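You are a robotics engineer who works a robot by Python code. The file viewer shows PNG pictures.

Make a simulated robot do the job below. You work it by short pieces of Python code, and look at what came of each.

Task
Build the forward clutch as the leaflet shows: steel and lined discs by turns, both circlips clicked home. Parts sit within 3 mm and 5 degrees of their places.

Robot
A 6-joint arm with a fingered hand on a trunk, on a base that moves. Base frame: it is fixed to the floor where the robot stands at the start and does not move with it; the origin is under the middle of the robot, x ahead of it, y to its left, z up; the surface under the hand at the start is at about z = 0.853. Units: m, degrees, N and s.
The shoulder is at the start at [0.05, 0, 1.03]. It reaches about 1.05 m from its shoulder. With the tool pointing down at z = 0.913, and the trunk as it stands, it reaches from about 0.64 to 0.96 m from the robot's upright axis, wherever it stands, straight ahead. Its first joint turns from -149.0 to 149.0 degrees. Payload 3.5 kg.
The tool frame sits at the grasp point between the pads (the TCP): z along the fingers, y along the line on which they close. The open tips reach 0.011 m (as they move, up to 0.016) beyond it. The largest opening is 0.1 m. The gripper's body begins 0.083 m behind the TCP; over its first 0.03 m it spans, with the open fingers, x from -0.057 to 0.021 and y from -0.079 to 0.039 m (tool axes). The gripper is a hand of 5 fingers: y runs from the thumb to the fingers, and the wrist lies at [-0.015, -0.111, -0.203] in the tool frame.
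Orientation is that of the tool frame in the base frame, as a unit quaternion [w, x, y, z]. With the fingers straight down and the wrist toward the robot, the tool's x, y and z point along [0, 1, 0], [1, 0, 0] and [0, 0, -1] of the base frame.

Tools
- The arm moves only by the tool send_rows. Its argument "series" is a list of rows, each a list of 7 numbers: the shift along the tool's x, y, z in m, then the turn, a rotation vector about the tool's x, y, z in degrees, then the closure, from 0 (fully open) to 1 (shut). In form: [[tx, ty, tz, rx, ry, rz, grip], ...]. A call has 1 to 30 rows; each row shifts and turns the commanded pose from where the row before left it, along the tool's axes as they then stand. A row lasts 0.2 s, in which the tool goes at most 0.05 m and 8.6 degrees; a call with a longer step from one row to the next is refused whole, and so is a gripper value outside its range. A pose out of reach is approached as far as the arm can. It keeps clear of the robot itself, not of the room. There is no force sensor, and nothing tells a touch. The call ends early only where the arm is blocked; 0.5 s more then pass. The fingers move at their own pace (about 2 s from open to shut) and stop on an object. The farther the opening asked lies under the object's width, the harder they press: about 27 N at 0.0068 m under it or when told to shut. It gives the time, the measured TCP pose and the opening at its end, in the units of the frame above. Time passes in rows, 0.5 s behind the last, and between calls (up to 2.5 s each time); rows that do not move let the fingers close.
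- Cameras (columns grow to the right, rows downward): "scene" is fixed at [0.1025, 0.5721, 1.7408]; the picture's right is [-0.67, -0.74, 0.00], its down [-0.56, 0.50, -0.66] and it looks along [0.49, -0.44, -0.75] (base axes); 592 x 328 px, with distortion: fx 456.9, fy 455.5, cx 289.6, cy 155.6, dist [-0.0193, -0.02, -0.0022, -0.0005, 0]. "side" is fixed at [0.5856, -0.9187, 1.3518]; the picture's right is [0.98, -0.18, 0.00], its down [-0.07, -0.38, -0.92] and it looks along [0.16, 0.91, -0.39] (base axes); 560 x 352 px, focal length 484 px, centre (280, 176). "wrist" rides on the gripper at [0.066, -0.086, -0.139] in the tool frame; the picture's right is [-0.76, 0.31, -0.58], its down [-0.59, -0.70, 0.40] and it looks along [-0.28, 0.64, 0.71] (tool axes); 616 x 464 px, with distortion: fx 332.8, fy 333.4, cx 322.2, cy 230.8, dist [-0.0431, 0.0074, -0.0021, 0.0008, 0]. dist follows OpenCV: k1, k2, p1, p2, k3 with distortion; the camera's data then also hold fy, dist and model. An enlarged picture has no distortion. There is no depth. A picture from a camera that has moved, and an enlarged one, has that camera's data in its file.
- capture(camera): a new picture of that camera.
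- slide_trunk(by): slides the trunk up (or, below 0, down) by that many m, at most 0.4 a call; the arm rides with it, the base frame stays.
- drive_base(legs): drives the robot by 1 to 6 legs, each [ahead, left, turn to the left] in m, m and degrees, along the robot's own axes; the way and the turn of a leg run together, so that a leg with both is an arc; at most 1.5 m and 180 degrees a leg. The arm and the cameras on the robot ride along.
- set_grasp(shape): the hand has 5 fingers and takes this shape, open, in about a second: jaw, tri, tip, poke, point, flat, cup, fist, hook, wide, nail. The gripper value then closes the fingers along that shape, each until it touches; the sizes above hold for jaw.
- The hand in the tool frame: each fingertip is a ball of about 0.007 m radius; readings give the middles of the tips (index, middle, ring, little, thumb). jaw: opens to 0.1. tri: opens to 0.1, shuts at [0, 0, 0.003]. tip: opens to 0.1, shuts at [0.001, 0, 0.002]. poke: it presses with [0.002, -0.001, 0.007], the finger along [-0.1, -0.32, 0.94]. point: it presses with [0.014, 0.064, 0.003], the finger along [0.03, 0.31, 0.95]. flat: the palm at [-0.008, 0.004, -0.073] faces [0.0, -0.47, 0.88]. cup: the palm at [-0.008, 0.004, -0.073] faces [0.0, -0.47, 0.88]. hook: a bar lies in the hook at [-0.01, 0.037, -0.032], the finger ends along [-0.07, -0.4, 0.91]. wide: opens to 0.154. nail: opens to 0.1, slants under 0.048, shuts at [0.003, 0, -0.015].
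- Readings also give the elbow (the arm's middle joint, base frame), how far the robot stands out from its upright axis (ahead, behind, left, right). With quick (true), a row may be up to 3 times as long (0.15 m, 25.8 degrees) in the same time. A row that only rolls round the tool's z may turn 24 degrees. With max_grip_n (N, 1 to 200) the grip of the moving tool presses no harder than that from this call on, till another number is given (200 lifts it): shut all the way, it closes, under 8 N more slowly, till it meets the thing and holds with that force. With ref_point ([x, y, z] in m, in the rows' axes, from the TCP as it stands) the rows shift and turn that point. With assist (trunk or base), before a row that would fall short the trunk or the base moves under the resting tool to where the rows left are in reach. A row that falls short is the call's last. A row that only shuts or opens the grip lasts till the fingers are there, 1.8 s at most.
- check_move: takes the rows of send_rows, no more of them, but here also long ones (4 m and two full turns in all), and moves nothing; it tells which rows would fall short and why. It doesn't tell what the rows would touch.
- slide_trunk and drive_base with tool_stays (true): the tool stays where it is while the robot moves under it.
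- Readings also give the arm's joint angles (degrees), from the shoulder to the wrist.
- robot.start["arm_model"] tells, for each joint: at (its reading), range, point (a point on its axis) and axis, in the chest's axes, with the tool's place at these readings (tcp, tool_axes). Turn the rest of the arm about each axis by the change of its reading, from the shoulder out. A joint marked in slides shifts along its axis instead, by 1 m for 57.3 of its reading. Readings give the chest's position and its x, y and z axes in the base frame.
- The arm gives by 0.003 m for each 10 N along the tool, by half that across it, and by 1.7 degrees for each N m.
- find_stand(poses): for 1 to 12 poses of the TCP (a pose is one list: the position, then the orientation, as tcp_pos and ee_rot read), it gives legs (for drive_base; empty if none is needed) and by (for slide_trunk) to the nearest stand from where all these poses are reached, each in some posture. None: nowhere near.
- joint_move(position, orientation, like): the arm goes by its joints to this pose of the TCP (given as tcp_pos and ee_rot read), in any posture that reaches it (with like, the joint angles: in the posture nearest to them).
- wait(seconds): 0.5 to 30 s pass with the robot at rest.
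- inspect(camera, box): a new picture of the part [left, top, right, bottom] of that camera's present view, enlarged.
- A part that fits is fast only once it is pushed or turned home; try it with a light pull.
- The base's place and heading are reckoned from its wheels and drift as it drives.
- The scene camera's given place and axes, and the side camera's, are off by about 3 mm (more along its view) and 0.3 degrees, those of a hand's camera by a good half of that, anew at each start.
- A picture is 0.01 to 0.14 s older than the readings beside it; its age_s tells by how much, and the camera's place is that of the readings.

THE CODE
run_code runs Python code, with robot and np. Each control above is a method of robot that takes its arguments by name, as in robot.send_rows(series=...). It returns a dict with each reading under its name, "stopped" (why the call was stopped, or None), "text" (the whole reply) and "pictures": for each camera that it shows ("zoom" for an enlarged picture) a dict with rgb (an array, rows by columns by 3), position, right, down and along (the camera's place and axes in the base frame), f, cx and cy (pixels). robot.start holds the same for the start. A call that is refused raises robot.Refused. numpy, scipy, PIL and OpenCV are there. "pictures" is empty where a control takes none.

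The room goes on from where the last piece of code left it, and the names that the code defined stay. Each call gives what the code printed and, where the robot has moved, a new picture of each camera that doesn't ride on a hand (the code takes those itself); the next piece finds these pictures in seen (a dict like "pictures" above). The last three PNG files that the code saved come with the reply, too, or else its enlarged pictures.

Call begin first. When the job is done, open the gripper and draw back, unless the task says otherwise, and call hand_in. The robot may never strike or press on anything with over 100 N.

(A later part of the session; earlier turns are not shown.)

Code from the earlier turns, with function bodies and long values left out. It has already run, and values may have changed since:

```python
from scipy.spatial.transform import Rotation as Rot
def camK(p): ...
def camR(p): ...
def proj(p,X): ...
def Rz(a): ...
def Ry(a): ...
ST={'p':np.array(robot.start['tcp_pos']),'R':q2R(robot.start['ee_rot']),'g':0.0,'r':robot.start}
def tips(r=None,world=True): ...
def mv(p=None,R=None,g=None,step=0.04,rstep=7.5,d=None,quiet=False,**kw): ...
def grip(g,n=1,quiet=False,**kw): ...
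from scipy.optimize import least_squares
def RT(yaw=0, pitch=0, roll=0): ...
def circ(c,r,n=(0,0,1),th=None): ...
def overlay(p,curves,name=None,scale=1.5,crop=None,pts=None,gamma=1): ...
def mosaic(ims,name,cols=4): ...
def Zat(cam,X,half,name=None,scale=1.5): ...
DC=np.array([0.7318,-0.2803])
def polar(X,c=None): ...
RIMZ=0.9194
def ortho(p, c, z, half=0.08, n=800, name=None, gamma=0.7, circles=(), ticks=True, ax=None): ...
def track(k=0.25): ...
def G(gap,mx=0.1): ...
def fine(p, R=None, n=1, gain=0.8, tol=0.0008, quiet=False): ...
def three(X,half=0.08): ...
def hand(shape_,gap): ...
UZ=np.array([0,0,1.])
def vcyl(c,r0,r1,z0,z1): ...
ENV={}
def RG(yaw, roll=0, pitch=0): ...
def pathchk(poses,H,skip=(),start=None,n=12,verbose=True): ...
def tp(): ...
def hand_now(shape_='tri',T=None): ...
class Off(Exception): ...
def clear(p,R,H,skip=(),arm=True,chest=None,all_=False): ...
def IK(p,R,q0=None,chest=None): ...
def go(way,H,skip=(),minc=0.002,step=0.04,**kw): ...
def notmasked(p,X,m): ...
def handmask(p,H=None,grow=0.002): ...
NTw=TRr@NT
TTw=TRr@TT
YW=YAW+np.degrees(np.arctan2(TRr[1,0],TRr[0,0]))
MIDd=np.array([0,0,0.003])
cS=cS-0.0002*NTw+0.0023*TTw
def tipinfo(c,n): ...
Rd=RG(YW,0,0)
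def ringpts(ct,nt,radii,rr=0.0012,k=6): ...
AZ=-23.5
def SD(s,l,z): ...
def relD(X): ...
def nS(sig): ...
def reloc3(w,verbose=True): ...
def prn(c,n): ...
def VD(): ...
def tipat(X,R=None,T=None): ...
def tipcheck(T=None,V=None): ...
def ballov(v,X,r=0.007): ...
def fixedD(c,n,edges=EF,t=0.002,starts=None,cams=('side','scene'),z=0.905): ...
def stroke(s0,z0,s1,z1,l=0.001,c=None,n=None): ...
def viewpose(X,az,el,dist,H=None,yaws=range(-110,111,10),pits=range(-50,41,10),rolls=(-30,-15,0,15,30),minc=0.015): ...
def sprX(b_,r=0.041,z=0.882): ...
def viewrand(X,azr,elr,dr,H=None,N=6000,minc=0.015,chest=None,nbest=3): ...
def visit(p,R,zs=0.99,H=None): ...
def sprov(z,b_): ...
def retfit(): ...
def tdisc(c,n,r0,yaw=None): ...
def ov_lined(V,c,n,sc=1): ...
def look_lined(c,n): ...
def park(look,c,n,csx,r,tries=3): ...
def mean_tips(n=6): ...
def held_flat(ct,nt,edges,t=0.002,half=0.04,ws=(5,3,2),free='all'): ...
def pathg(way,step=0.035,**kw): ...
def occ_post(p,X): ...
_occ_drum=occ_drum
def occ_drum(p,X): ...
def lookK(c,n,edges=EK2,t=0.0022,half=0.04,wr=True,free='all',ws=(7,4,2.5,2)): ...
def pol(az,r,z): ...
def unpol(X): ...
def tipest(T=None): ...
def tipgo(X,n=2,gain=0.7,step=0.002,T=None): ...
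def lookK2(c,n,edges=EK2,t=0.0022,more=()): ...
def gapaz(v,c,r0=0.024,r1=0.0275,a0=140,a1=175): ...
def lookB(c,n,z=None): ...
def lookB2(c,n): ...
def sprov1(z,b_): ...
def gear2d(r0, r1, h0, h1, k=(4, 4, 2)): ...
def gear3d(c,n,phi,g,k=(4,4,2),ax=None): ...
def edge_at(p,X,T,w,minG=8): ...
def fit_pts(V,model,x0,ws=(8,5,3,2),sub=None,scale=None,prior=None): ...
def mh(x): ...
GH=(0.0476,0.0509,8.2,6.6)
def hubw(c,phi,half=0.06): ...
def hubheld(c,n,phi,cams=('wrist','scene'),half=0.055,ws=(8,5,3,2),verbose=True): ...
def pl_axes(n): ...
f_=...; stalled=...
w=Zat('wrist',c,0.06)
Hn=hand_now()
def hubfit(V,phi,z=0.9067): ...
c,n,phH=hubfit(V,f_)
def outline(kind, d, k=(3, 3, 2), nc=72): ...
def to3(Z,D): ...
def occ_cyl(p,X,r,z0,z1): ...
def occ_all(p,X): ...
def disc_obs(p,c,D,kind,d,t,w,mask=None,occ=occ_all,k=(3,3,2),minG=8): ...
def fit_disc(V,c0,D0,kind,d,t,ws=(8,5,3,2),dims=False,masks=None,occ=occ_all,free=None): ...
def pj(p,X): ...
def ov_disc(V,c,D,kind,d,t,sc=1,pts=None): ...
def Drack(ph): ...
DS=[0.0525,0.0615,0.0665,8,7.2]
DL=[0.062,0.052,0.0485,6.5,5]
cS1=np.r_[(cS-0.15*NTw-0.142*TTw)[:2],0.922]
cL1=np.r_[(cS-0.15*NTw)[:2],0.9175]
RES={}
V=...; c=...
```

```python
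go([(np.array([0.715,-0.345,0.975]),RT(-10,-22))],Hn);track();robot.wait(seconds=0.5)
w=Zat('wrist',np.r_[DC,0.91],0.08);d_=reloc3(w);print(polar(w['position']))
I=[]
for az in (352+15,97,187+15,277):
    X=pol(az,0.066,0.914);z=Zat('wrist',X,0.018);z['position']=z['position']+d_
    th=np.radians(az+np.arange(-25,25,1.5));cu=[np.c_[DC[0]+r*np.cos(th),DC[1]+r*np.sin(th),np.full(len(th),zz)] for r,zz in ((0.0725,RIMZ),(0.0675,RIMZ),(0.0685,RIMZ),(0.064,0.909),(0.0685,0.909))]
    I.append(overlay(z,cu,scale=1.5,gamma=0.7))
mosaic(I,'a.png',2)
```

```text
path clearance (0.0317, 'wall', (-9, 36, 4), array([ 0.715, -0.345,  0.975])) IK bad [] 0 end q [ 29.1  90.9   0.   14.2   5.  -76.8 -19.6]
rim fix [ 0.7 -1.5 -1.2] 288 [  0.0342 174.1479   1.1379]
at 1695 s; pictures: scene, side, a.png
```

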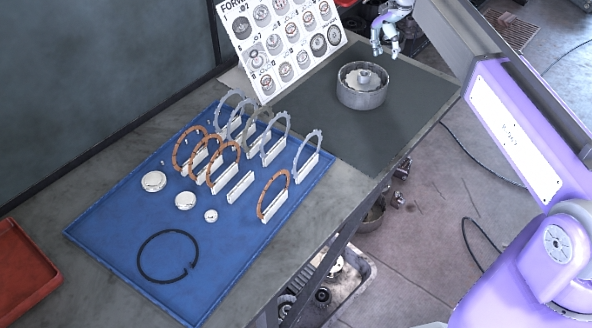

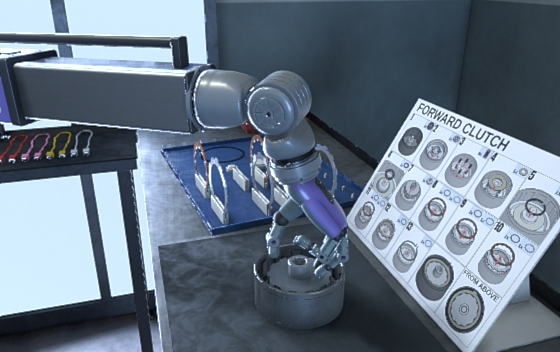

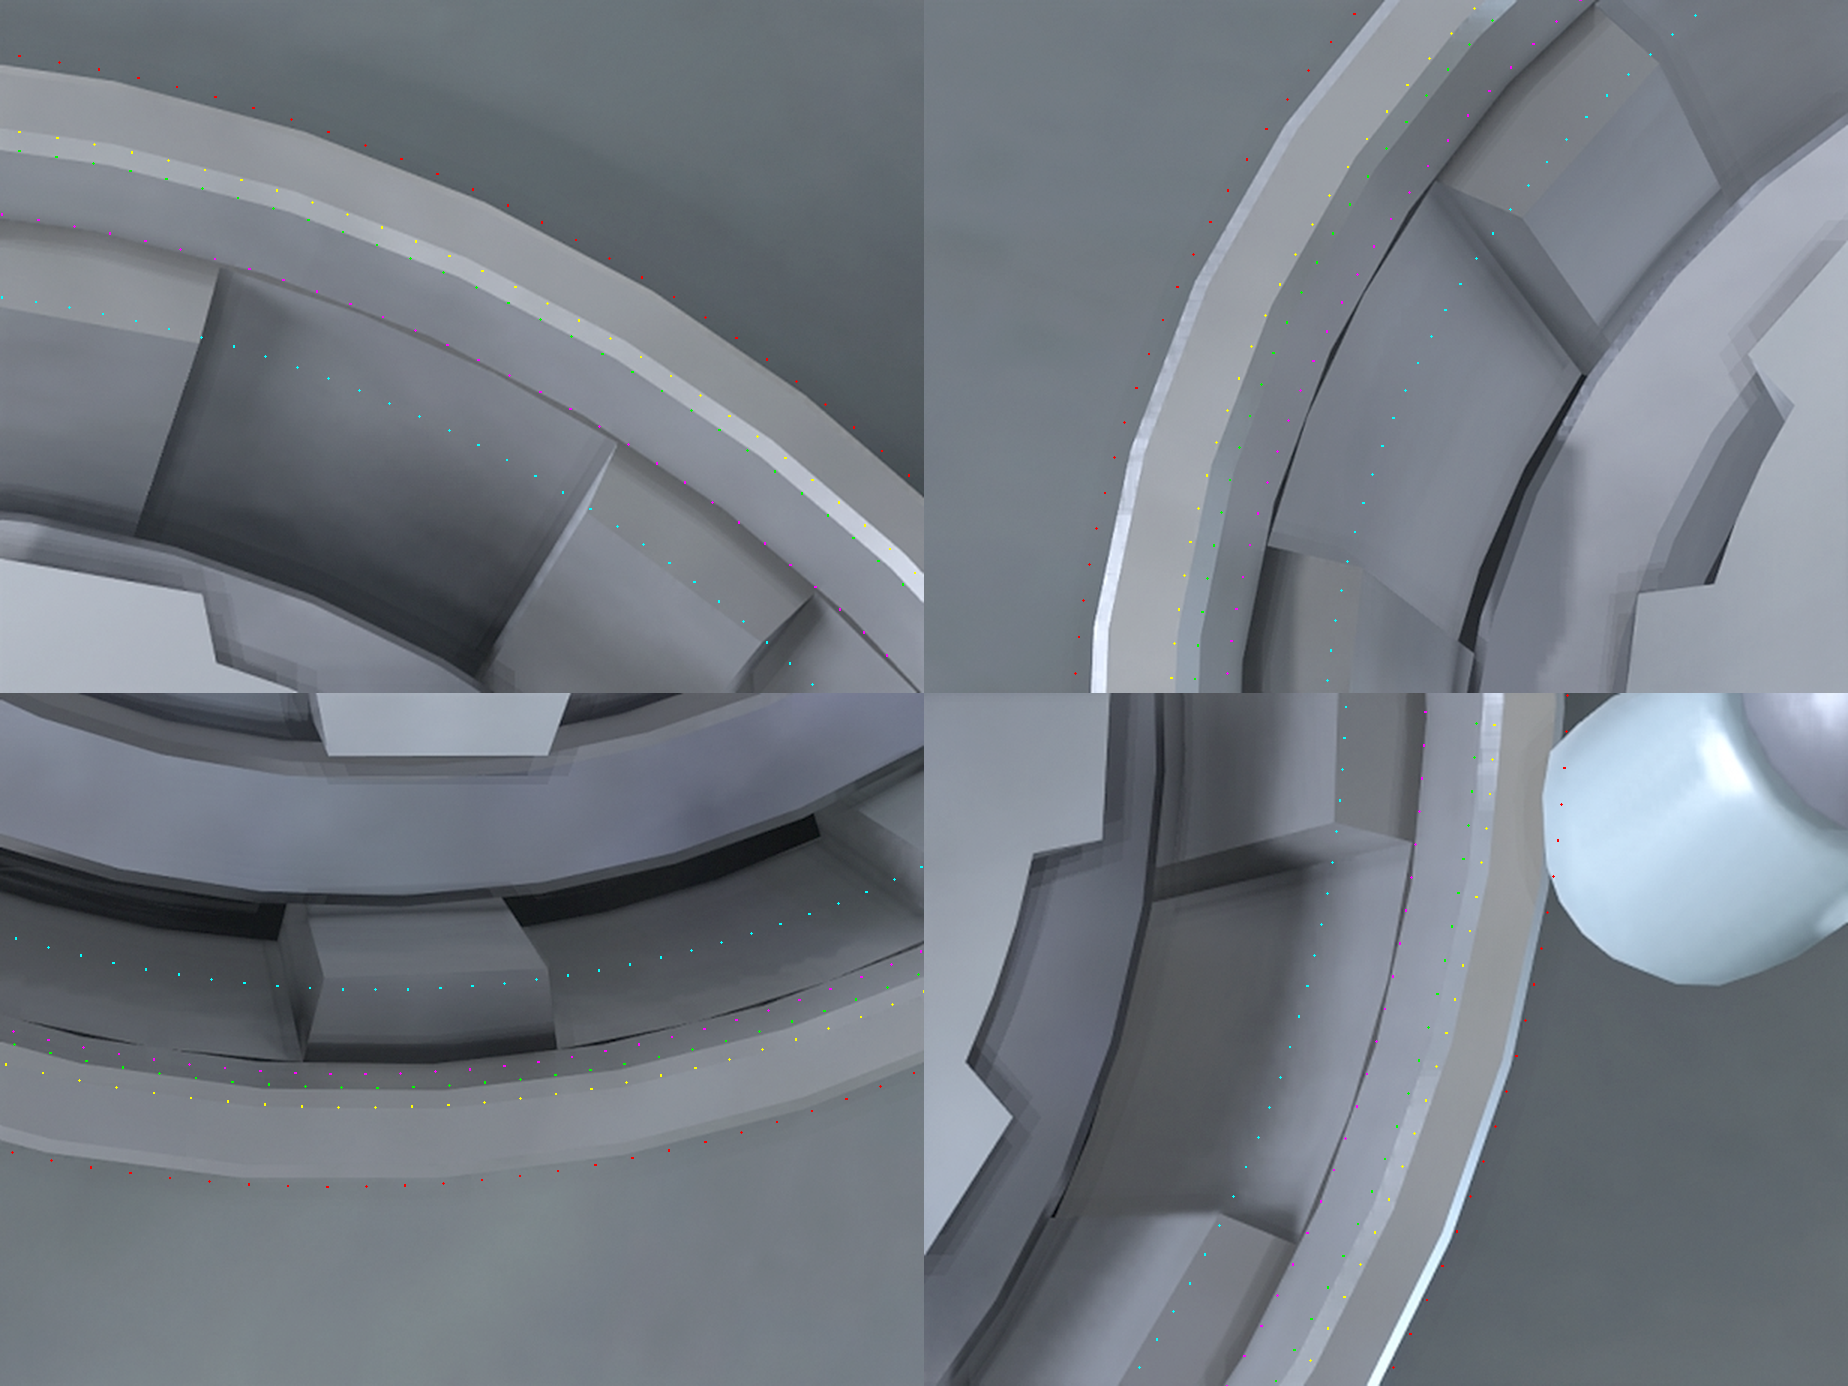

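```python
m_=handmask(w)
x,s=fit_pts([w],lambda x:gear3d(np.r_[x[:2]*1e-3,0.9067],UZ,x[2],(x[3]*1e-3,x[4]*1e-3,8.2,6.6)),[*DC*1e3,phH,47.6,50.9],sub=lambda p,X:notmasked(p,X,m_));print('hub in wrist',x.round(2),s)
V=[Zat('side',np.r_[DC,0.895],0.062),Zat('scene',np.r_[DC,0.895],0.062)]
for p in V:
    o=np.array(p['position'])[:2]-DC;D_=np.linalg.norm(o);a0=np.arctan2(o[1],o[0]);out=[]
    for sg in (1,-1):
        def mod(x):
            a=a0+sg*np.arccos(x[0]*1e-3/D_);zz=np.linspace(0.865,0.908,20);return np.c_[np.full(20,DC[0]+x[0]*1e-3*np.cos(a)),np.full(20,DC[1]+x[0]*1e-3*np.sin(a)),zz],np.tile(UZ,(20,1))
        x,s=fit_pts([p],mod,[72.5],ws=(6,3));out.append((x[0].round(2),int(s)))
    print(out)
    mm=handmask(p)
    x,s=fit_pts([p],lambda x:gear3d(np.r_[x[:2]*1e-3,0.9067],UZ,x[2],(x[3]*1e-3,x[4]*1e-3,8.2,6.6)),[*DC*1e3,phH,47.6,50.9],ws=(5,3,2),sub=lambda p,X:notmasked(p,X,mm)&~_occ_drum(p,X));print('hub',x.round(2),s)
# ribs
def ribm(x): return gear3d(np.r_[x[:2]*1e-3,0.909],UZ,x[2],(x[3]*1e-3,x[4]*1e-3,x[5],x[6]))
x,s=fit_pts([w],ribm,[*DC*1e3,22,68,63.4,5.4,5.4],ws=(5,3,2),sub=lambda p,X:notmasked(p,X,m_));print('ribs',x.round(2),s)
overlay(w,[ribm(x)[0]],'a.png',scale=2.2,gamma=0.7)
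```

```text
hub in wrist [ 731.59 -280.95   -8.89   47.87   51.11] 130.49487884263866
[(np.float64(72.91), 17), (np.float64(72.07), 16)]
hub [ 731.85 -280.58   -8.68   48.08   51.35] 74.02261211237867
[(np.float64(72.66), 17), (np.float64(72.42), 17)]
hub [ 731.26 -280.8    -8.89   48.06   51.31] 124.61363818330783
ribs [ 732.06 -280.43   22.05   68.38   63.36    5.62    5.17] 102.77951891190023
at 1695 s; pictures: a.png
```

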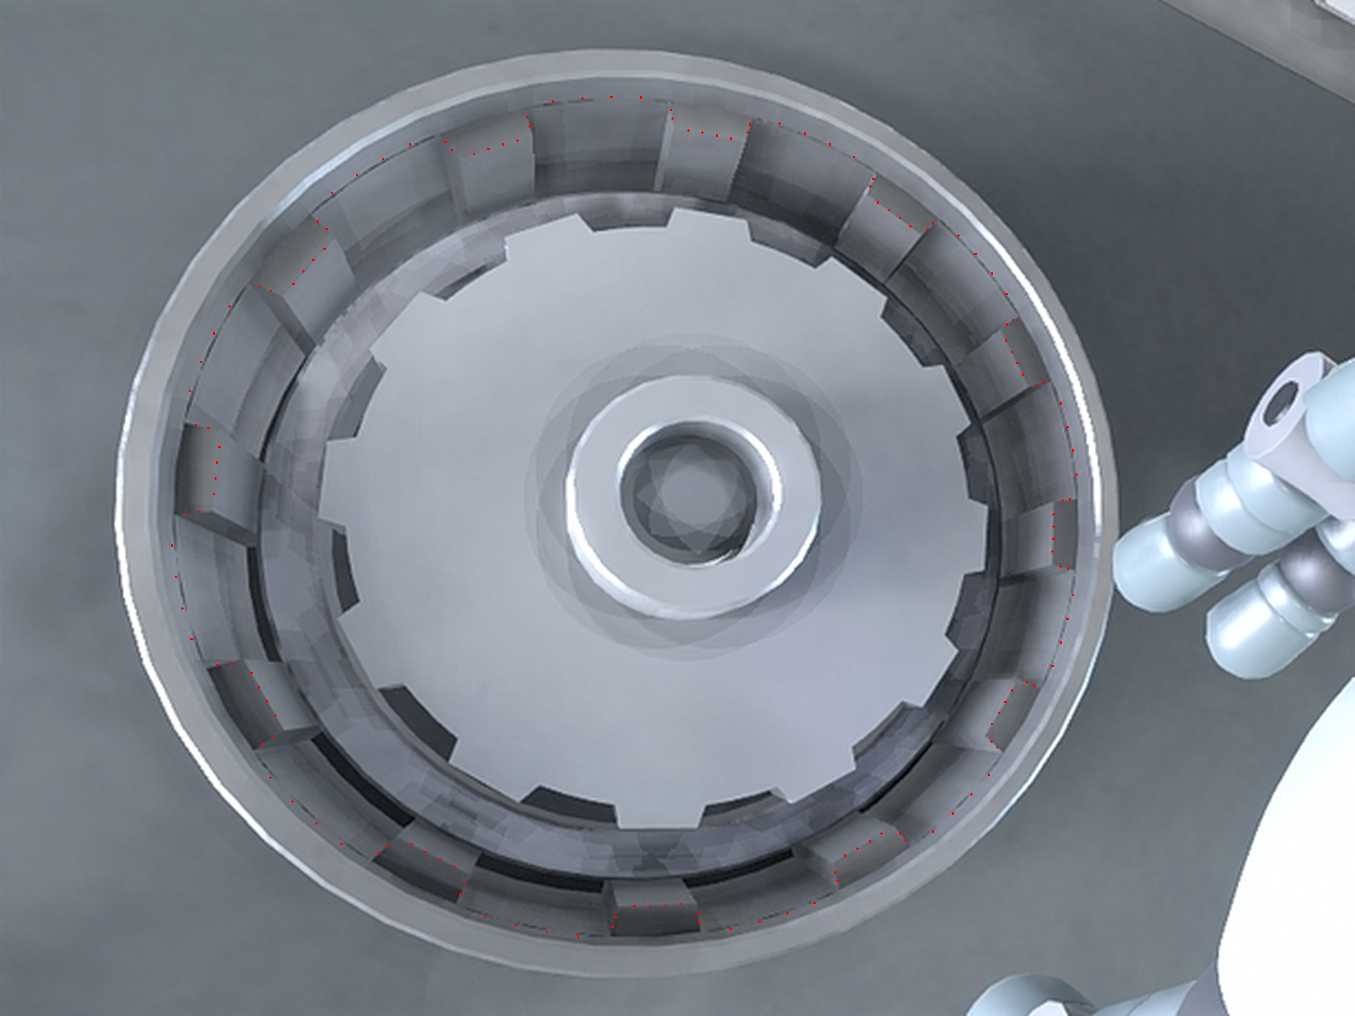

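```python
DS=[0.0525,0.0625,0.067,7.1,6.15];DL=[0.0625,0.0525,0.049,4.5,4.4];GH=(0.048,0.0513,8.2,6.6);PACK=0.8815
def sd_gear(X,ph,r0,r1,h0,h1,z0,z1,inner):
    q=X[:,:2]-DC;r=np.linalg.norm(q,axis=1);a=np.abs((np.degrees(np.arctan2(q[:,1],q[:,0]))-ph+15)%30-15)
    h=h0+(h1-h0)*np.clip((r-r0)/(r1-r0),0,1);sg=-1 if inner else 1
    d1=sg*(r-r1);d2=np.radians(a-h)*r;dt=np.where((d1>0)&(d2>0),np.hypot(d1,d2),np.maximum(d1,d2));d=np.minimum(sg*(r-r0),dt)
    dz=X[:,2]-z1;return np.where((d>0)&(dz>0),np.hypot(d,dz),np.maximum(d,dz))
def sd_in(X,phh=None):
    r=np.linalg.norm(X[:,:2]-DC,axis=1);d=0.068-r;dz=X[:,2]-(RIMZ-0.0004)
    wall=np.where((d>0)&(dz>0),np.hypot(d,dz),np.maximum(d,dz))
    return dict(wall=wall,rib=sd_gear(X,22,0.068,0.0636,5.5,5.2,0.86,0.909,True),hub=sd_gear(X,phH if phh is None else phh,*GH,0.882,0.9067,False),pack=X[:,2]-PACK)
def disc_pts(c,D,kind,d,t):
    Z,T,M,kd=outline(kind,d,k=(5,4,3),nc=120);P=lambda r,a:r*np.exp(1j*np.radians(a))
    Zc=(np.array([P(d[2],d[4]),P(d[2],-d[4])])[None]*np.exp(1j*np.radians(np.arange(12)*30))[:,None]).ravel();Z=np.r_[Z,Zc];X=c+to3(Z,D)
    return np.r_[X+D[:,2]*t/2,X-D[:,2]*t/2]
def gaps(c,D,kind,d,t): return {k:round(float(v.min())*1e3,2) for k,v in sd_in(disc_pts(c,D,kind,d,t)).items()}
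def Dpose(al,sg,ph): return Rz(al)@Ry(sg)@Rz(ph-al)
print(Dpose(AZ,25,7)[:,2],nS(25))
for kind,d,ph in (('S',DS,7),('L',DL,phH+15)):
  for sg in (15,20,25,30,35):
    out=[]
    for mc in (0.3,0.8):
        best=None
        for dl in np.arange(-0.002,0.011,0.0005):
            z=0.96
            while z>0.90:
                c_=SD(dl,0,z-0.001)
                if min(gaps(c_,Dpose(AZ,sg,ph),kind,d,0.0025).values())<mc: break
                z-=0.001
            if best is None or z<best[1]-1e-6: best=(round(dl*1e3,1),round(z,4),round(z-0.0525*np.sin(np.radians(sg)),4))
        out.append(best)
    print(kind,sg,out)
cS1,DS1=RES['S1'][1:3]
print(IK(tdisc(cS1,NTw,0.057)-Rd@MIDd,Rd),IK(tdisc(cS1,NTw,0.057)-Rd@MIDd+[0,0,0.05],Rd),IK(tdisc(RES['L1'][1],NTw,0.057)-Rd@MIDd,Rd),MIDd)
```

```text
[ 0.3876 -0.1685  0.9063] [ 0.3876 -0.1685  0.9063]
S 15 [(np.float64(1.5), 0.901, np.float64(0.8874)), (np.float64(-2.0), 0.923, np.float64(0.9094))]
S 20 [(np.float64(-0.5), 0.926, np.float64(0.908)), (np.float64(-2.0), 0.927, np.float64(0.909))]
S 25 [(np.float64(-2.0), 0.931, np.float64(0.9088)), (np.float64(-2.0), 0.931, np.float64(0.9088))]
S 30 [(np.float64(-2.0), 0.935, np.float64(0.9088)), (np.float64(-1.5), 0.935, np.float64(0.9088))]
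S 35 [(np.float64(6.0), 0.938, np.float64(0.9079)), (np.float64(1.5), 0.939, np.float64(0.9089))]
L 15 [(np.float64(1.5), 0.903, np.float64(0.8894)), (np.float64(2.0), 0.921, np.float64(0.9074))]
L 20 [(np.float64(3.0), 0.91, np.float64(0.892)), (np.float64(-2.0), 0.927, np.float64(0.909))]
L 25 [(np.float64(4.5), 0.925, np.float64(0.9028)), (np.float64(5.0), 0.929, np.float64(0.9068))]
L 30 [(np.float64(7.0), 0.932, np.float64(0.9058)), (np.float64(-1.5), 0.935, np.float64(0.9088))]
L 35 [(np.float64(9.5), 0.936, np.float64(0.9059)), (np.float64(10.0), 0.938, np.float64(0.9079))]
(array([ -0.6,  89.1,   0. ,  -0.8,   9.8, -53.2, -16.4]), False) (array([ -0.6,  95.2,   0. ,  -0.7,   9.1, -59.3, -15.2]), False) (array([-18.2,  88.6,   0. ,  -1.4,  -3.5, -51.7,   5.7]), False) [0.    0.    0.003]
at 1695 s; pictures: none, as the robot has not moved
```

```python
DIM={'S':(DS,0.0025),'L':(DL,0.0025),'E':(DS,0.005)}
def KD(k): return ('S' if k in 'SE' else 'L',)+DIM[k]
def occ_rack(p,X): return X[:,2]<0.889
def find_disc(c0,k,dTs=(0,-0.004,0.004),V=None):
    V=V or [Zat('scene',c0,0.07),Zat('side',c0,0.068)];ms=[handmask(p) for p in V]
    b=[fit_disc(V,c0+dT*TTw,Drack(ph),*KD(k),ws=(10,6,3,2),occ=occ_rack,masks=ms) for ph in range(0,30,5) for dT in dTs];b.sort(key=lambda r:-r[2])
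    c,D=b[0][:2];print([int(r[2]) for r in b[:6]],end=' ');prack(c,D);return c,D,V
def phase_top(D): u=D.T@UZ;return (np.degrees(np.arctan2(u[1],u[0]))+15)%30-15
def prack(c,D):
    n=D[:,2];print('N,T',np.round([(c-cS)@NTw*1e3,(c-cS)@TTw*1e3],1),'z',c[2].round(4),'yaw',(np.degrees(np.arctan2(n[1],n[0]))-YW).round(1),'lean',np.degrees(np.arcsin(n[2])).round(1),'top at tooth +',phase_top(D).round(1))
def approach(name,k,c0,r=0.057,via=()):
    grip(G(0.022),2,quiet=True,max_grip_n=200);Hd=hand_now()
    c,D,V=find_disc(c0,k);n=D[:,2];pg=tdisc(c,n,r)-Rd@MIDd
    go(list(via)+[(np.r_[pg[:2],1.05],Rd),(pg+[0,0,0.03],Rd)],Hd,skip=(name,),minc=0.008);track()
    mv(pg,Rd,step=0.008,quiet=True);fine(pg,Rd,n=2,gain=0.6);tipinfo(c,n);return c,D,V
c,D,V=approach('S2','S',np.r_[(cS-0.05*NTw-0.149*TTw)[:2],0.922],via=[(np.array([0.71,-0.33,1.05]),RG(-20,0,0))])
V2=three(tdisc(c,D[:,2],0.057),0.04);mosaic(ov_disc(V,c,D,*KD('S'))+[V[0]['rgb']*0]+ov_disc(V2,c,D,*KD('S'),pts=tips()[[0,1,4]]),'a.png',3)
```

```text
[189, 189, 188, 188, 188, 188] N,T [ -49.3 -149.4] z 0.9214 yaw 0.1 lean 0.0 top at tooth + 15.0
path clearance (0.0271, 'E', (9, 18, 3), array([0.721, 0.062, 1.011])) IK bad [] 0 end q [ -2.1  92.3   0.    5.    8.4 -56.1 -14. ]
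fine err mm [ 0.5  0.1 -0.1] rot [-0.13 -0.    0.35]
tips off plane [ 18.9  18.5 -19. ] radius [57.7 56.6 57.3]
at 1704 s; pictures: scene, side, a.png
```

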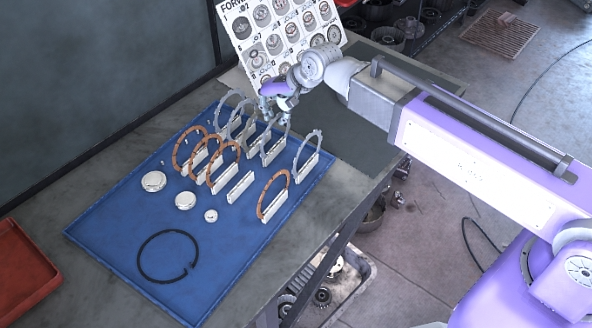

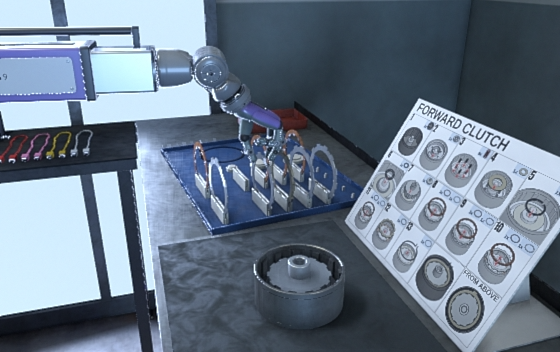

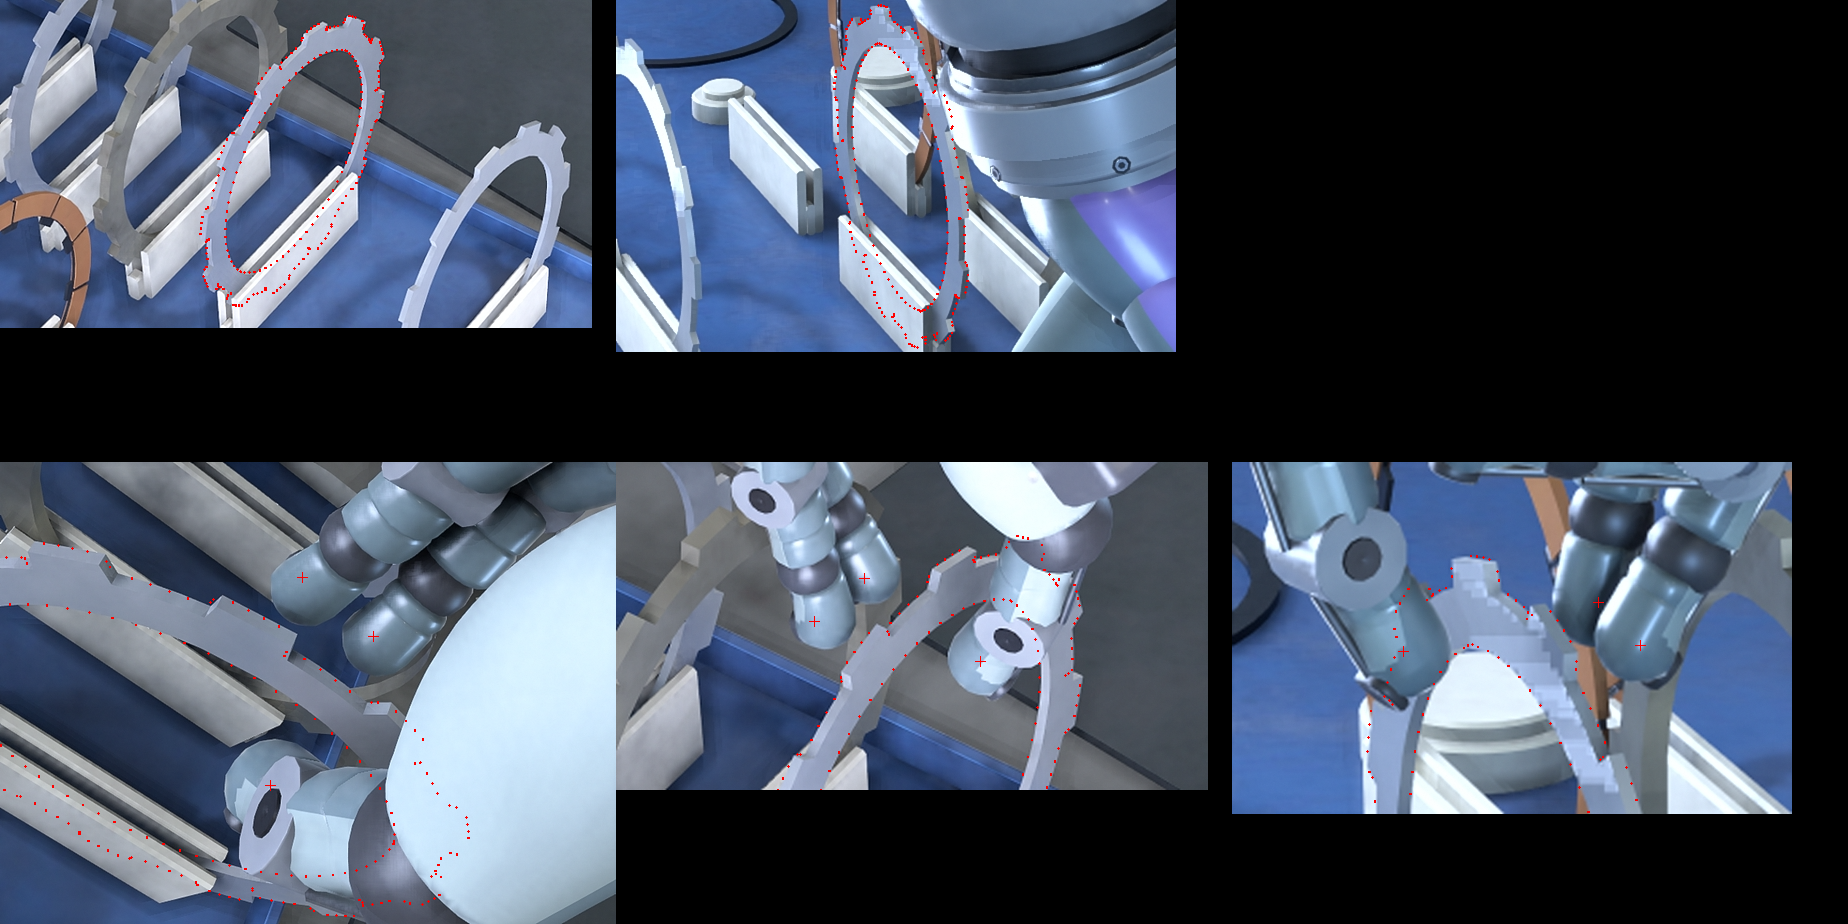

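```python
Hs=hand('tri',0.002);Hs_open=hand('tri',0.02)
def target(al,sg,pitch,dl=0.002,dz=0.0):
    D=Dpose(al,sg,al+15);f=np.array([np.cos(np.radians(al)),np.sin(np.radians(al)),0]);c=np.r_[DC,0.9067+0.0525*np.sin(np.radians(sg))+0.0012+dz]+dl*f
    R=RG(al,0,pitch);pin=c-0.057*(Rz(al)@Ry(sg))[:,0];return pin-R@MIDd,R,c,D
for al in (-8,-23,-38):
    for pitch,sg in ((70,28),(74,26),(70,22)):
        p,R,c_,D_=target(al,sg,pitch)
        q=IK(p,RG(AZ,0,pitch),np.array([23,70,0,3,0,30,0.]))[0]
        print(al,pitch,sg,IK(p,R,q),clear(p,R,Hs_open,all_=True)[:3])
```

```text
-8 70 28 (array([ 32.5,  60.7,   0. ,   3.9, -30.3,  52. ,  27.4]), True) [(0.0122, 'wall', (0, -28, -17)), (0.0229, 'ribs', (0, -28, -17)), (0.0293, 'hubD', (0, -21, -4))]
-8 74 26 (array([ 32.4,  59. ,   0. ,   4.6, -27.4,  57. ,  25. ]), True) [(0.0069, 'wall', (0, -28, -17)), (0.0176, 'ribs', (0, -28, -17)), (0.0251, 'hubD', (0, -21, -4))]
-8 70 22 (array([ 32.7,  59.6,   0. ,   4.1, -30. ,  53. ,  26.8]), True) [(0.003, 'wall', (0, -24, -10)), (0.0135, 'ribs', (0, -24, -10)), (0.0195, 'hubD', (0, -17, 3))]
-23 70 28 (array([23.9, 59.6,  0. ,  2.9, -1.2, 47.4,  1.1]), True) [(0.0122, 'wall', (0, -28, -17)), (0.0229, 'ribs', (0, -28, -17)), (0.0293, 'hubD', (0, -21, -4))]
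-23 74 26 (array([23.9, 58. ,  0. ,  3.6, -1.1, 53. ,  1. ]), True) [(0.0069, 'wall', (0, -28, -17)), (0.0132, 'table', (-15, -111, -203)), (0.0176, 'ribs', (0, -28, -17))]
-23 70 22 (array([23.9, 58.5,  0. ,  3.1, -1.2, 48.5,  1.1]), True) [(0.003, 'wall', (0, -24, -10)), (0.0135, 'ribs', (0, -24, -10)), (0.0195, 'hubD', (0, -17, 3))]
-38 70 28 (array([ 14.9,  60.2,   0. ,   3.4,  28.5,  51.8, -25.6]), True) [(0.0122, 'wall', (0, -28, -17)), (0.0229, 'ribs', (0, -28, -17)), (0.0245, 'table', (-15, -111, -203))]
-38 74 26 (array([ 15. ,  58.5,   0. ,   4.1,  25.8,  56.9, -23.4]), True) [(0.005, 'table', (-15, -111, -203)), (0.0069, 'wall', (0, -28, -17)), (0.0176, 'ribs', (0, -28, -17))]
-38 70 22 (array([ 14.8,  59.1,   0. ,   3.6,  28.2,  52.8, -25.1]), True) [(0.003, 'wall', (0, -24, -10)), (0.0135, 'ribs', (0, -24, -10)), (0.0141, 'table', (-15, -111, -203))]
at 1704 s; pictures: none, as the robot has not moved
```

```python
def look_disc(c,D,k,cams=('scene','side','wrist'),ws=(10,6,3,2),starts=None,occ=occ_all,half=0.07,H=None):
    V=[Zat(q,c,half if q!='wrist' else half*1.05) for q in cams];ms=[handmask(p,H) for p in V]
    st=starts or [(np.zeros(3),np.zeros(3))]
    b=[fit_disc(V,c+dc,D@Rot.from_rotvec(dr,degrees=True).as_matrix(),*KD(k),ws=ws,occ=occ,masks=ms) for dc,dr in st];b.sort(key=lambda r:-r[2])
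    print([int(r[2]) for r in b[:4]],end=' ');return b[0][0],b[0][1],V
def in_tool(c,D):
    ct=ST['mR'].T@(c-ST['mp']);nt=ST['mR'].T@D[:,2];print('   in tool c',(ct*1e3).round(1),'twist',np.degrees(np.arcsin(nt[0])).round(1),'droop',np.degrees(np.arcsin(nt[2])).round(1),end=' ');tipinfo(c,D[:,2]);return ct,ST['mR'].T@D
def STS(dr=4,axes=(0,),dc=0):
    s=[(np.zeros(3),np.zeros(3))]
    for a in axes:
        for k in (1,-1): s.append((np.zeros(3),np.eye(3)[a]*dr*k))
    if dc: s+=[(np.eye(3)[a]*dc*k,np.zeros(3)) for a in range(3) for k in (1,-1)]
    return s
for i in range(3): grip(1,1,max_grip_n=20,quiet=True)
tp();c,D,V=look_disc(c,D,'S',occ=occ_rack,starts=STS(3,(0,1)));prack(c,D);in_tool(c,D)
mv(d=[0,0,0.045],step=0.005,quiet=True);c,D,V=look_disc(c+[0,0,0.044],D,'S',occ=None,starts=STS(4,(0,1,2)));prack(c,D);ct,Dt=in_tool(c,D)
mosaic(ov_disc(V,c,D,*KD('S')),'a.png',3)
```

```text
1707.3 gap 0.0001 idx [8.9 6.1 1.7] thumb [-0.3 -6.2  2.8] mid [-9.2  5.1  3.6]
[182, 182, 181, 180] N,T [ -49.7 -149.6] z 0.9217 yaw -0.5 lean 0.4 top at tooth + 14.7
   in tool c [-0.3 -0.8 59.8] twist -0.9 droop -0.5 tips off plane [ 7.3  6.5 -4.9] radius [58.8 56.8 57.1]
[236, 236, 234, 234] N,T [ -51.7 -150.9] z 0.9654 yaw -1.7 lean -0.2 top at tooth + -14.8
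   in tool c [-0.3  0.6 59.1] twist -2.2 droop 0.2 tips off plane [ 5.3  4.6 -7. ] radius [58.2 56.2 56.3]
at 1710 s; pictures: scene, side, a.png
```

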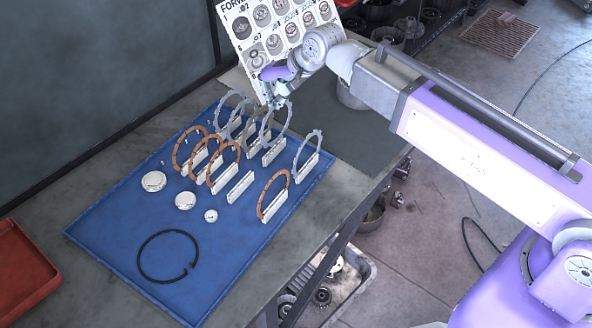

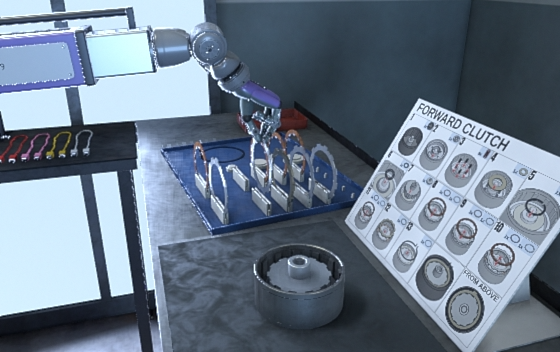

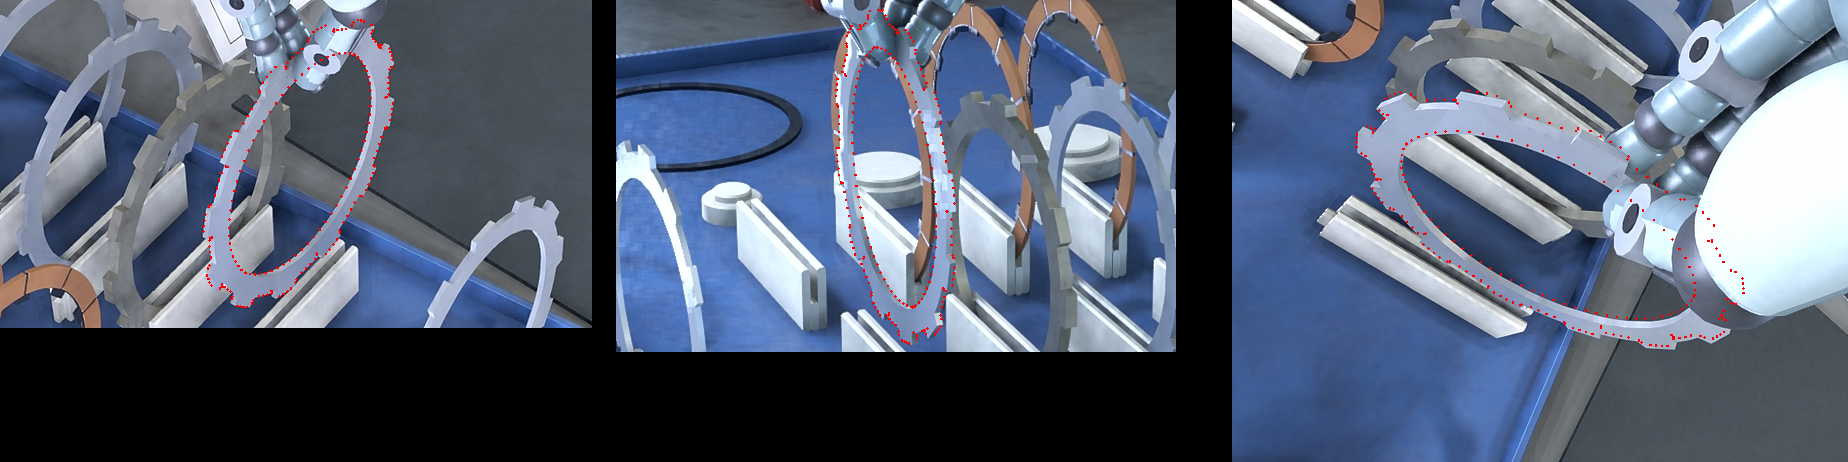

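```python
ENV.pop('S2',None)
def held_pts(ct,Dt,r=0.067): return np.vstack([hand('tri',0.003),ringpts(ct,Dt[:,2],[r,0.0525],k=4)])
def pitch_pose(pitch,al=None,zlow=0.945,ds=0.0):
    al=AZ if al is None else al;R=RG(al,0,pitch);f=np.array([np.cos(np.radians(al)),np.sin(np.radians(al)),0])
    c=np.r_[DC,zlow+0.067*np.cos(np.radians(pitch*0.85))]+ds*f;return c-R@np.array([0,0,0.06]),R
def to_drum(ct,Dt):
    p0=ST['p'].copy();p1=p0-0.11*TTw;p1[2]=1.05;p1[:2]*=np.clip(np.linalg.norm(p1[:2]),0.70,0.78)/np.linalg.norm(p1[:2])
    way=[(np.r_[(p0-0.08*TTw)[:2],1.04],ST['R']),(p1-0.04*TTw,RG(0,0,0)),pitch_pose(0)]
    cl,ok=pathchk(way,held_pts(ct,Dt))
    if cl<0.004 or not ok: raise Off('path')
    pathg(way,step=0.025);track()
def pred(ct,Dt): return ST['mp']+ST['mR']@ct,ST['mR']@Dt
def pD(c,D):
    n=D[:,2];a,b=pl_axes(n);ph=np.degrees(np.arctan2(D[:,0]@b,D[:,0]@a));ph=(ph-7+15)%30-15+7
    sg=np.degrees(np.arccos(n[2]));az=np.degrees(np.arctan2(n[1],n[0]));print('s,l,z',relD(c),'slope',sg.round(1),'toward',az.round(1),'phase',ph.round(1));return sg,az,ph
to_drum(ct,Dt)
I=[]
for pt in (20,45):
    way=[pitch_pose(p_) for p_ in np.arange(pt-15,pt+1,5) if p_>0];cl,ok=pathchk(way,held_pts(ct,Dt),n=3)
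    if not ok or cl<0.004: break
    pathg(way,step=0.02);robot.wait(seconds=0.5);c,D=pred(ct,Dt)
    c,D,V=look_disc(c,D,'S',cams=('side','scene'),starts=[(ST['mR']@[0,-0.001*k,0],Dt.T@[k,0,0]) for k in (0,3,6,-3)]);pD(c,D);ct,Dt=in_tool(c,D);tp();print(ST['r']['joint angles'])
    I+=ov_disc(V+[Zat('wrist',c,0.075)],c,D,*KD('S'))
mosaic(I,'a.png',3)
```

```text
path clearance (0.0153, 'rackS2', (7, 1, 126), array([0.722, 0.055, 1.028])) IK bad [] 0 end q [ 23.6  97.4   0.    8.7   0.1 -60.4  -0.1]
path clearance (0.0181, 'bossD', (-7, 0, 126), array([ 0.727, -0.278,  1.072])) IK bad [] 0 end q [ 23.6  92.7   0.    3.6   0.1 -35.7  -0.2]
[245, 243, 57, 53] s,l,z [   0.4   -1.6 1009.2] slope 69.0 toward -30.3 phase 16.4
   in tool c [-1.6  0.  60.6] twist -6.5 droop -1.3 tips off plane [ 5.3  4.9 -6.3] radius [58.9 57.  57.7]
1715.0 gap 0.0001 idx [6.5 4.9 2.2] thumb [-0.5 -7.5  3. ] mid [-8.9  2.8  3.9]
[23.6, 93.0, 0.0, 3.6, 0.5, -36.2, -0.6]
path clearance (0.0209, 'bossD', (-9, 1, 127), array([ 0.71 , -0.271,  1.063])) IK bad [] 0 end q [23.6 79.5  0.   0.  -3.   2.5  3. ]
would fall short: row 5 (row 5: joint 3 at its end (1 is at the shoulder); short by 0.003 m and 2.0 degrees; the last pose is in reach with the trunk moved by -0.2 m; with assist the robot looks for a place from which the rows are in reach)
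Traceback (most recent call last):
  File "code356", line 21, in <module>
    pathg(way,step=0.02);robot.wait(seconds=0.5);c,D=pred(ct,Dt)
    ~~~~~^^^^^^^^^^^^^^^
  File "code306", line 2, in pathg
    def pathg(way,step=0.035,**kw): return path([(w_[0],w_[1],ST['g'])+tuple(w_[2:]) for w_ in way],step=step,**kw)
                                           ~~~~^^^^^^^^^^^^^^^^^^^^^^^^^^^^^^^^^^^^^^^^^^^^^^^^^^^^^^^^^^^^^^^^^^^^
  File "code76", line 7, in path
    return send(rows,**kw)
  File "code89", line 10, in send
    if 'would fall short: row' in t: print(t.split('\n')[0]);raise Off('check')
                                                             ^^^^^^^^^^^^^^^^^^
Off: check
at 1716 s; pictures: scene, side, 3958_zoom.png, 3959_zoom.png, 3960_zoom.png
```

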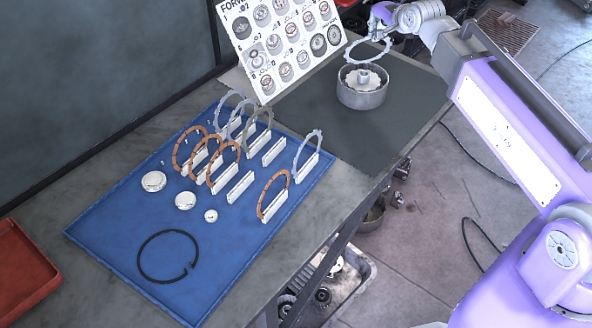

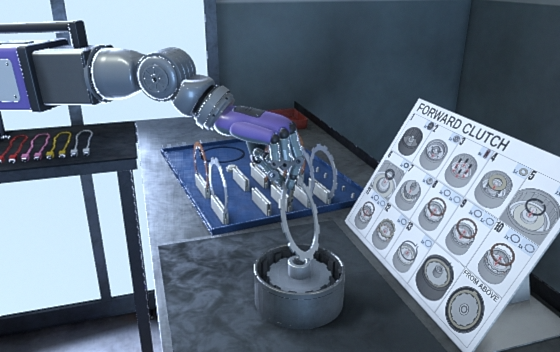

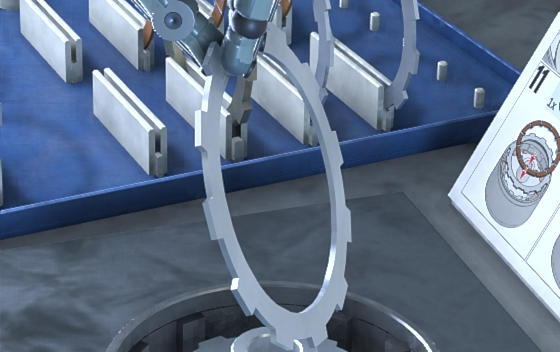

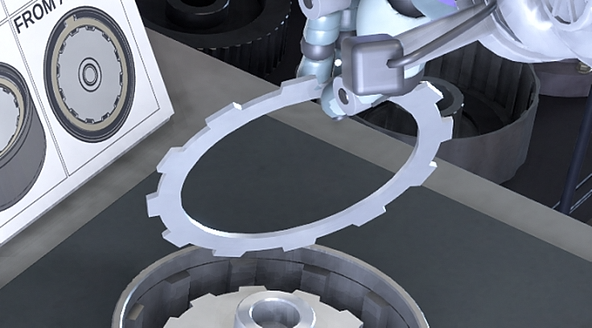

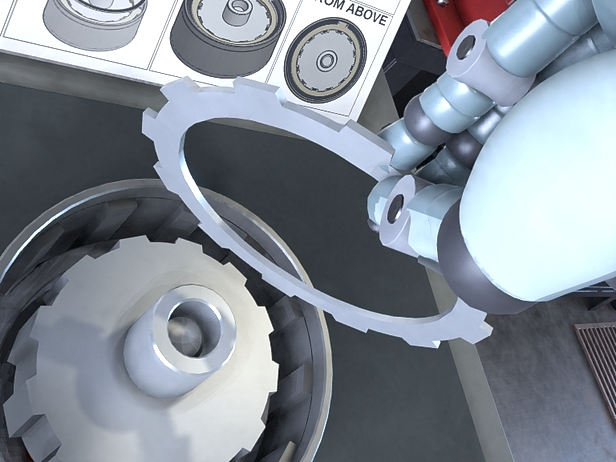

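```python
I=[];pt0=20
for pt in (45,70):
    way=[pitch_pose(p_,ds=0.03*min(1,(p_-15)/20)) for p_ in np.arange(pt0+5,pt+1,5)];cl,ok=pathchk(way,held_pts(ct,Dt),n=3);pt0=pt
    if not ok or cl<0.004: break
    pathg(way,step=0.02);robot.wait(seconds=0.5);c,D=pred(ct,Dt)
    c,D,V=look_disc(c,D,'S',cams=('side','scene'),starts=[(ST['mR']@[0,-0.001*k,0],Dt.T@[k,0,z_]) for k in (0,3,6) for z_ in (0,4,-4)]);pD(c,D);ct,Dt=in_tool(c,D);tp();print(ST['r']['joint angles'])
    I+=ov_disc(V+[Zat('wrist',c,0.075)],c,D,*KD('S'))
mosaic(I,'a.png',3)
```

```text
path clearance (0.0225, 'bossD', (-9, 1, 127), array([ 0.716, -0.273,  1.064])) IK bad [] 0 end q [23.6 80.1  0.   1.7 -3.7  1.9  3.7]
[199, 199, 198, 198] s,l,z [ 29.5   0.  994.5] slope 47.0 toward -27.2 phase 19.8
   in tool c [-0.7 -4.  59.3] twist -3.0 droop 2.0 tips off plane [ 6.5  7.4 -5.4] radius [59.  56.  56.1]
1717.0 gap 0.0001 idx [8.7 5.  1.4] thumb [-0.5 -7.5  3. ] mid [-6.8  5.   3.9]
[23.4, 80.2, 0.0, 1.7, 3.4, 1.9, -3.7]
path clearance (0.0259, 'wall', (-8, -7, 126), array([ 0.719, -0.275,  1.038])) IK bad [] 0 end q [23.6 64.7  0.   3.  -0.2 42.3  0.2]
[206, 206, 206, 206] s,l,z [ 28.7  -0.4 972.3] slope 25.6 toward -28.8 phase 20.8
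   in tool c [-1.8 -6.4 60.7] twist -2.4 droop 5.2 tips off plane [ 6.1  5.4 -6. ] radius [60.5 57.4 57.6]
1718.9 gap 0.0001 idx [9.2 5.5 2.1] thumb [-1.1 -7.1  2.8] mid [-8.9  3.9  4.4]
[23.7, 64.7, 0.0, 3.0, -0.8, 42.1, 0.8]
at 1719 s; pictures: scene, side, a.png
```

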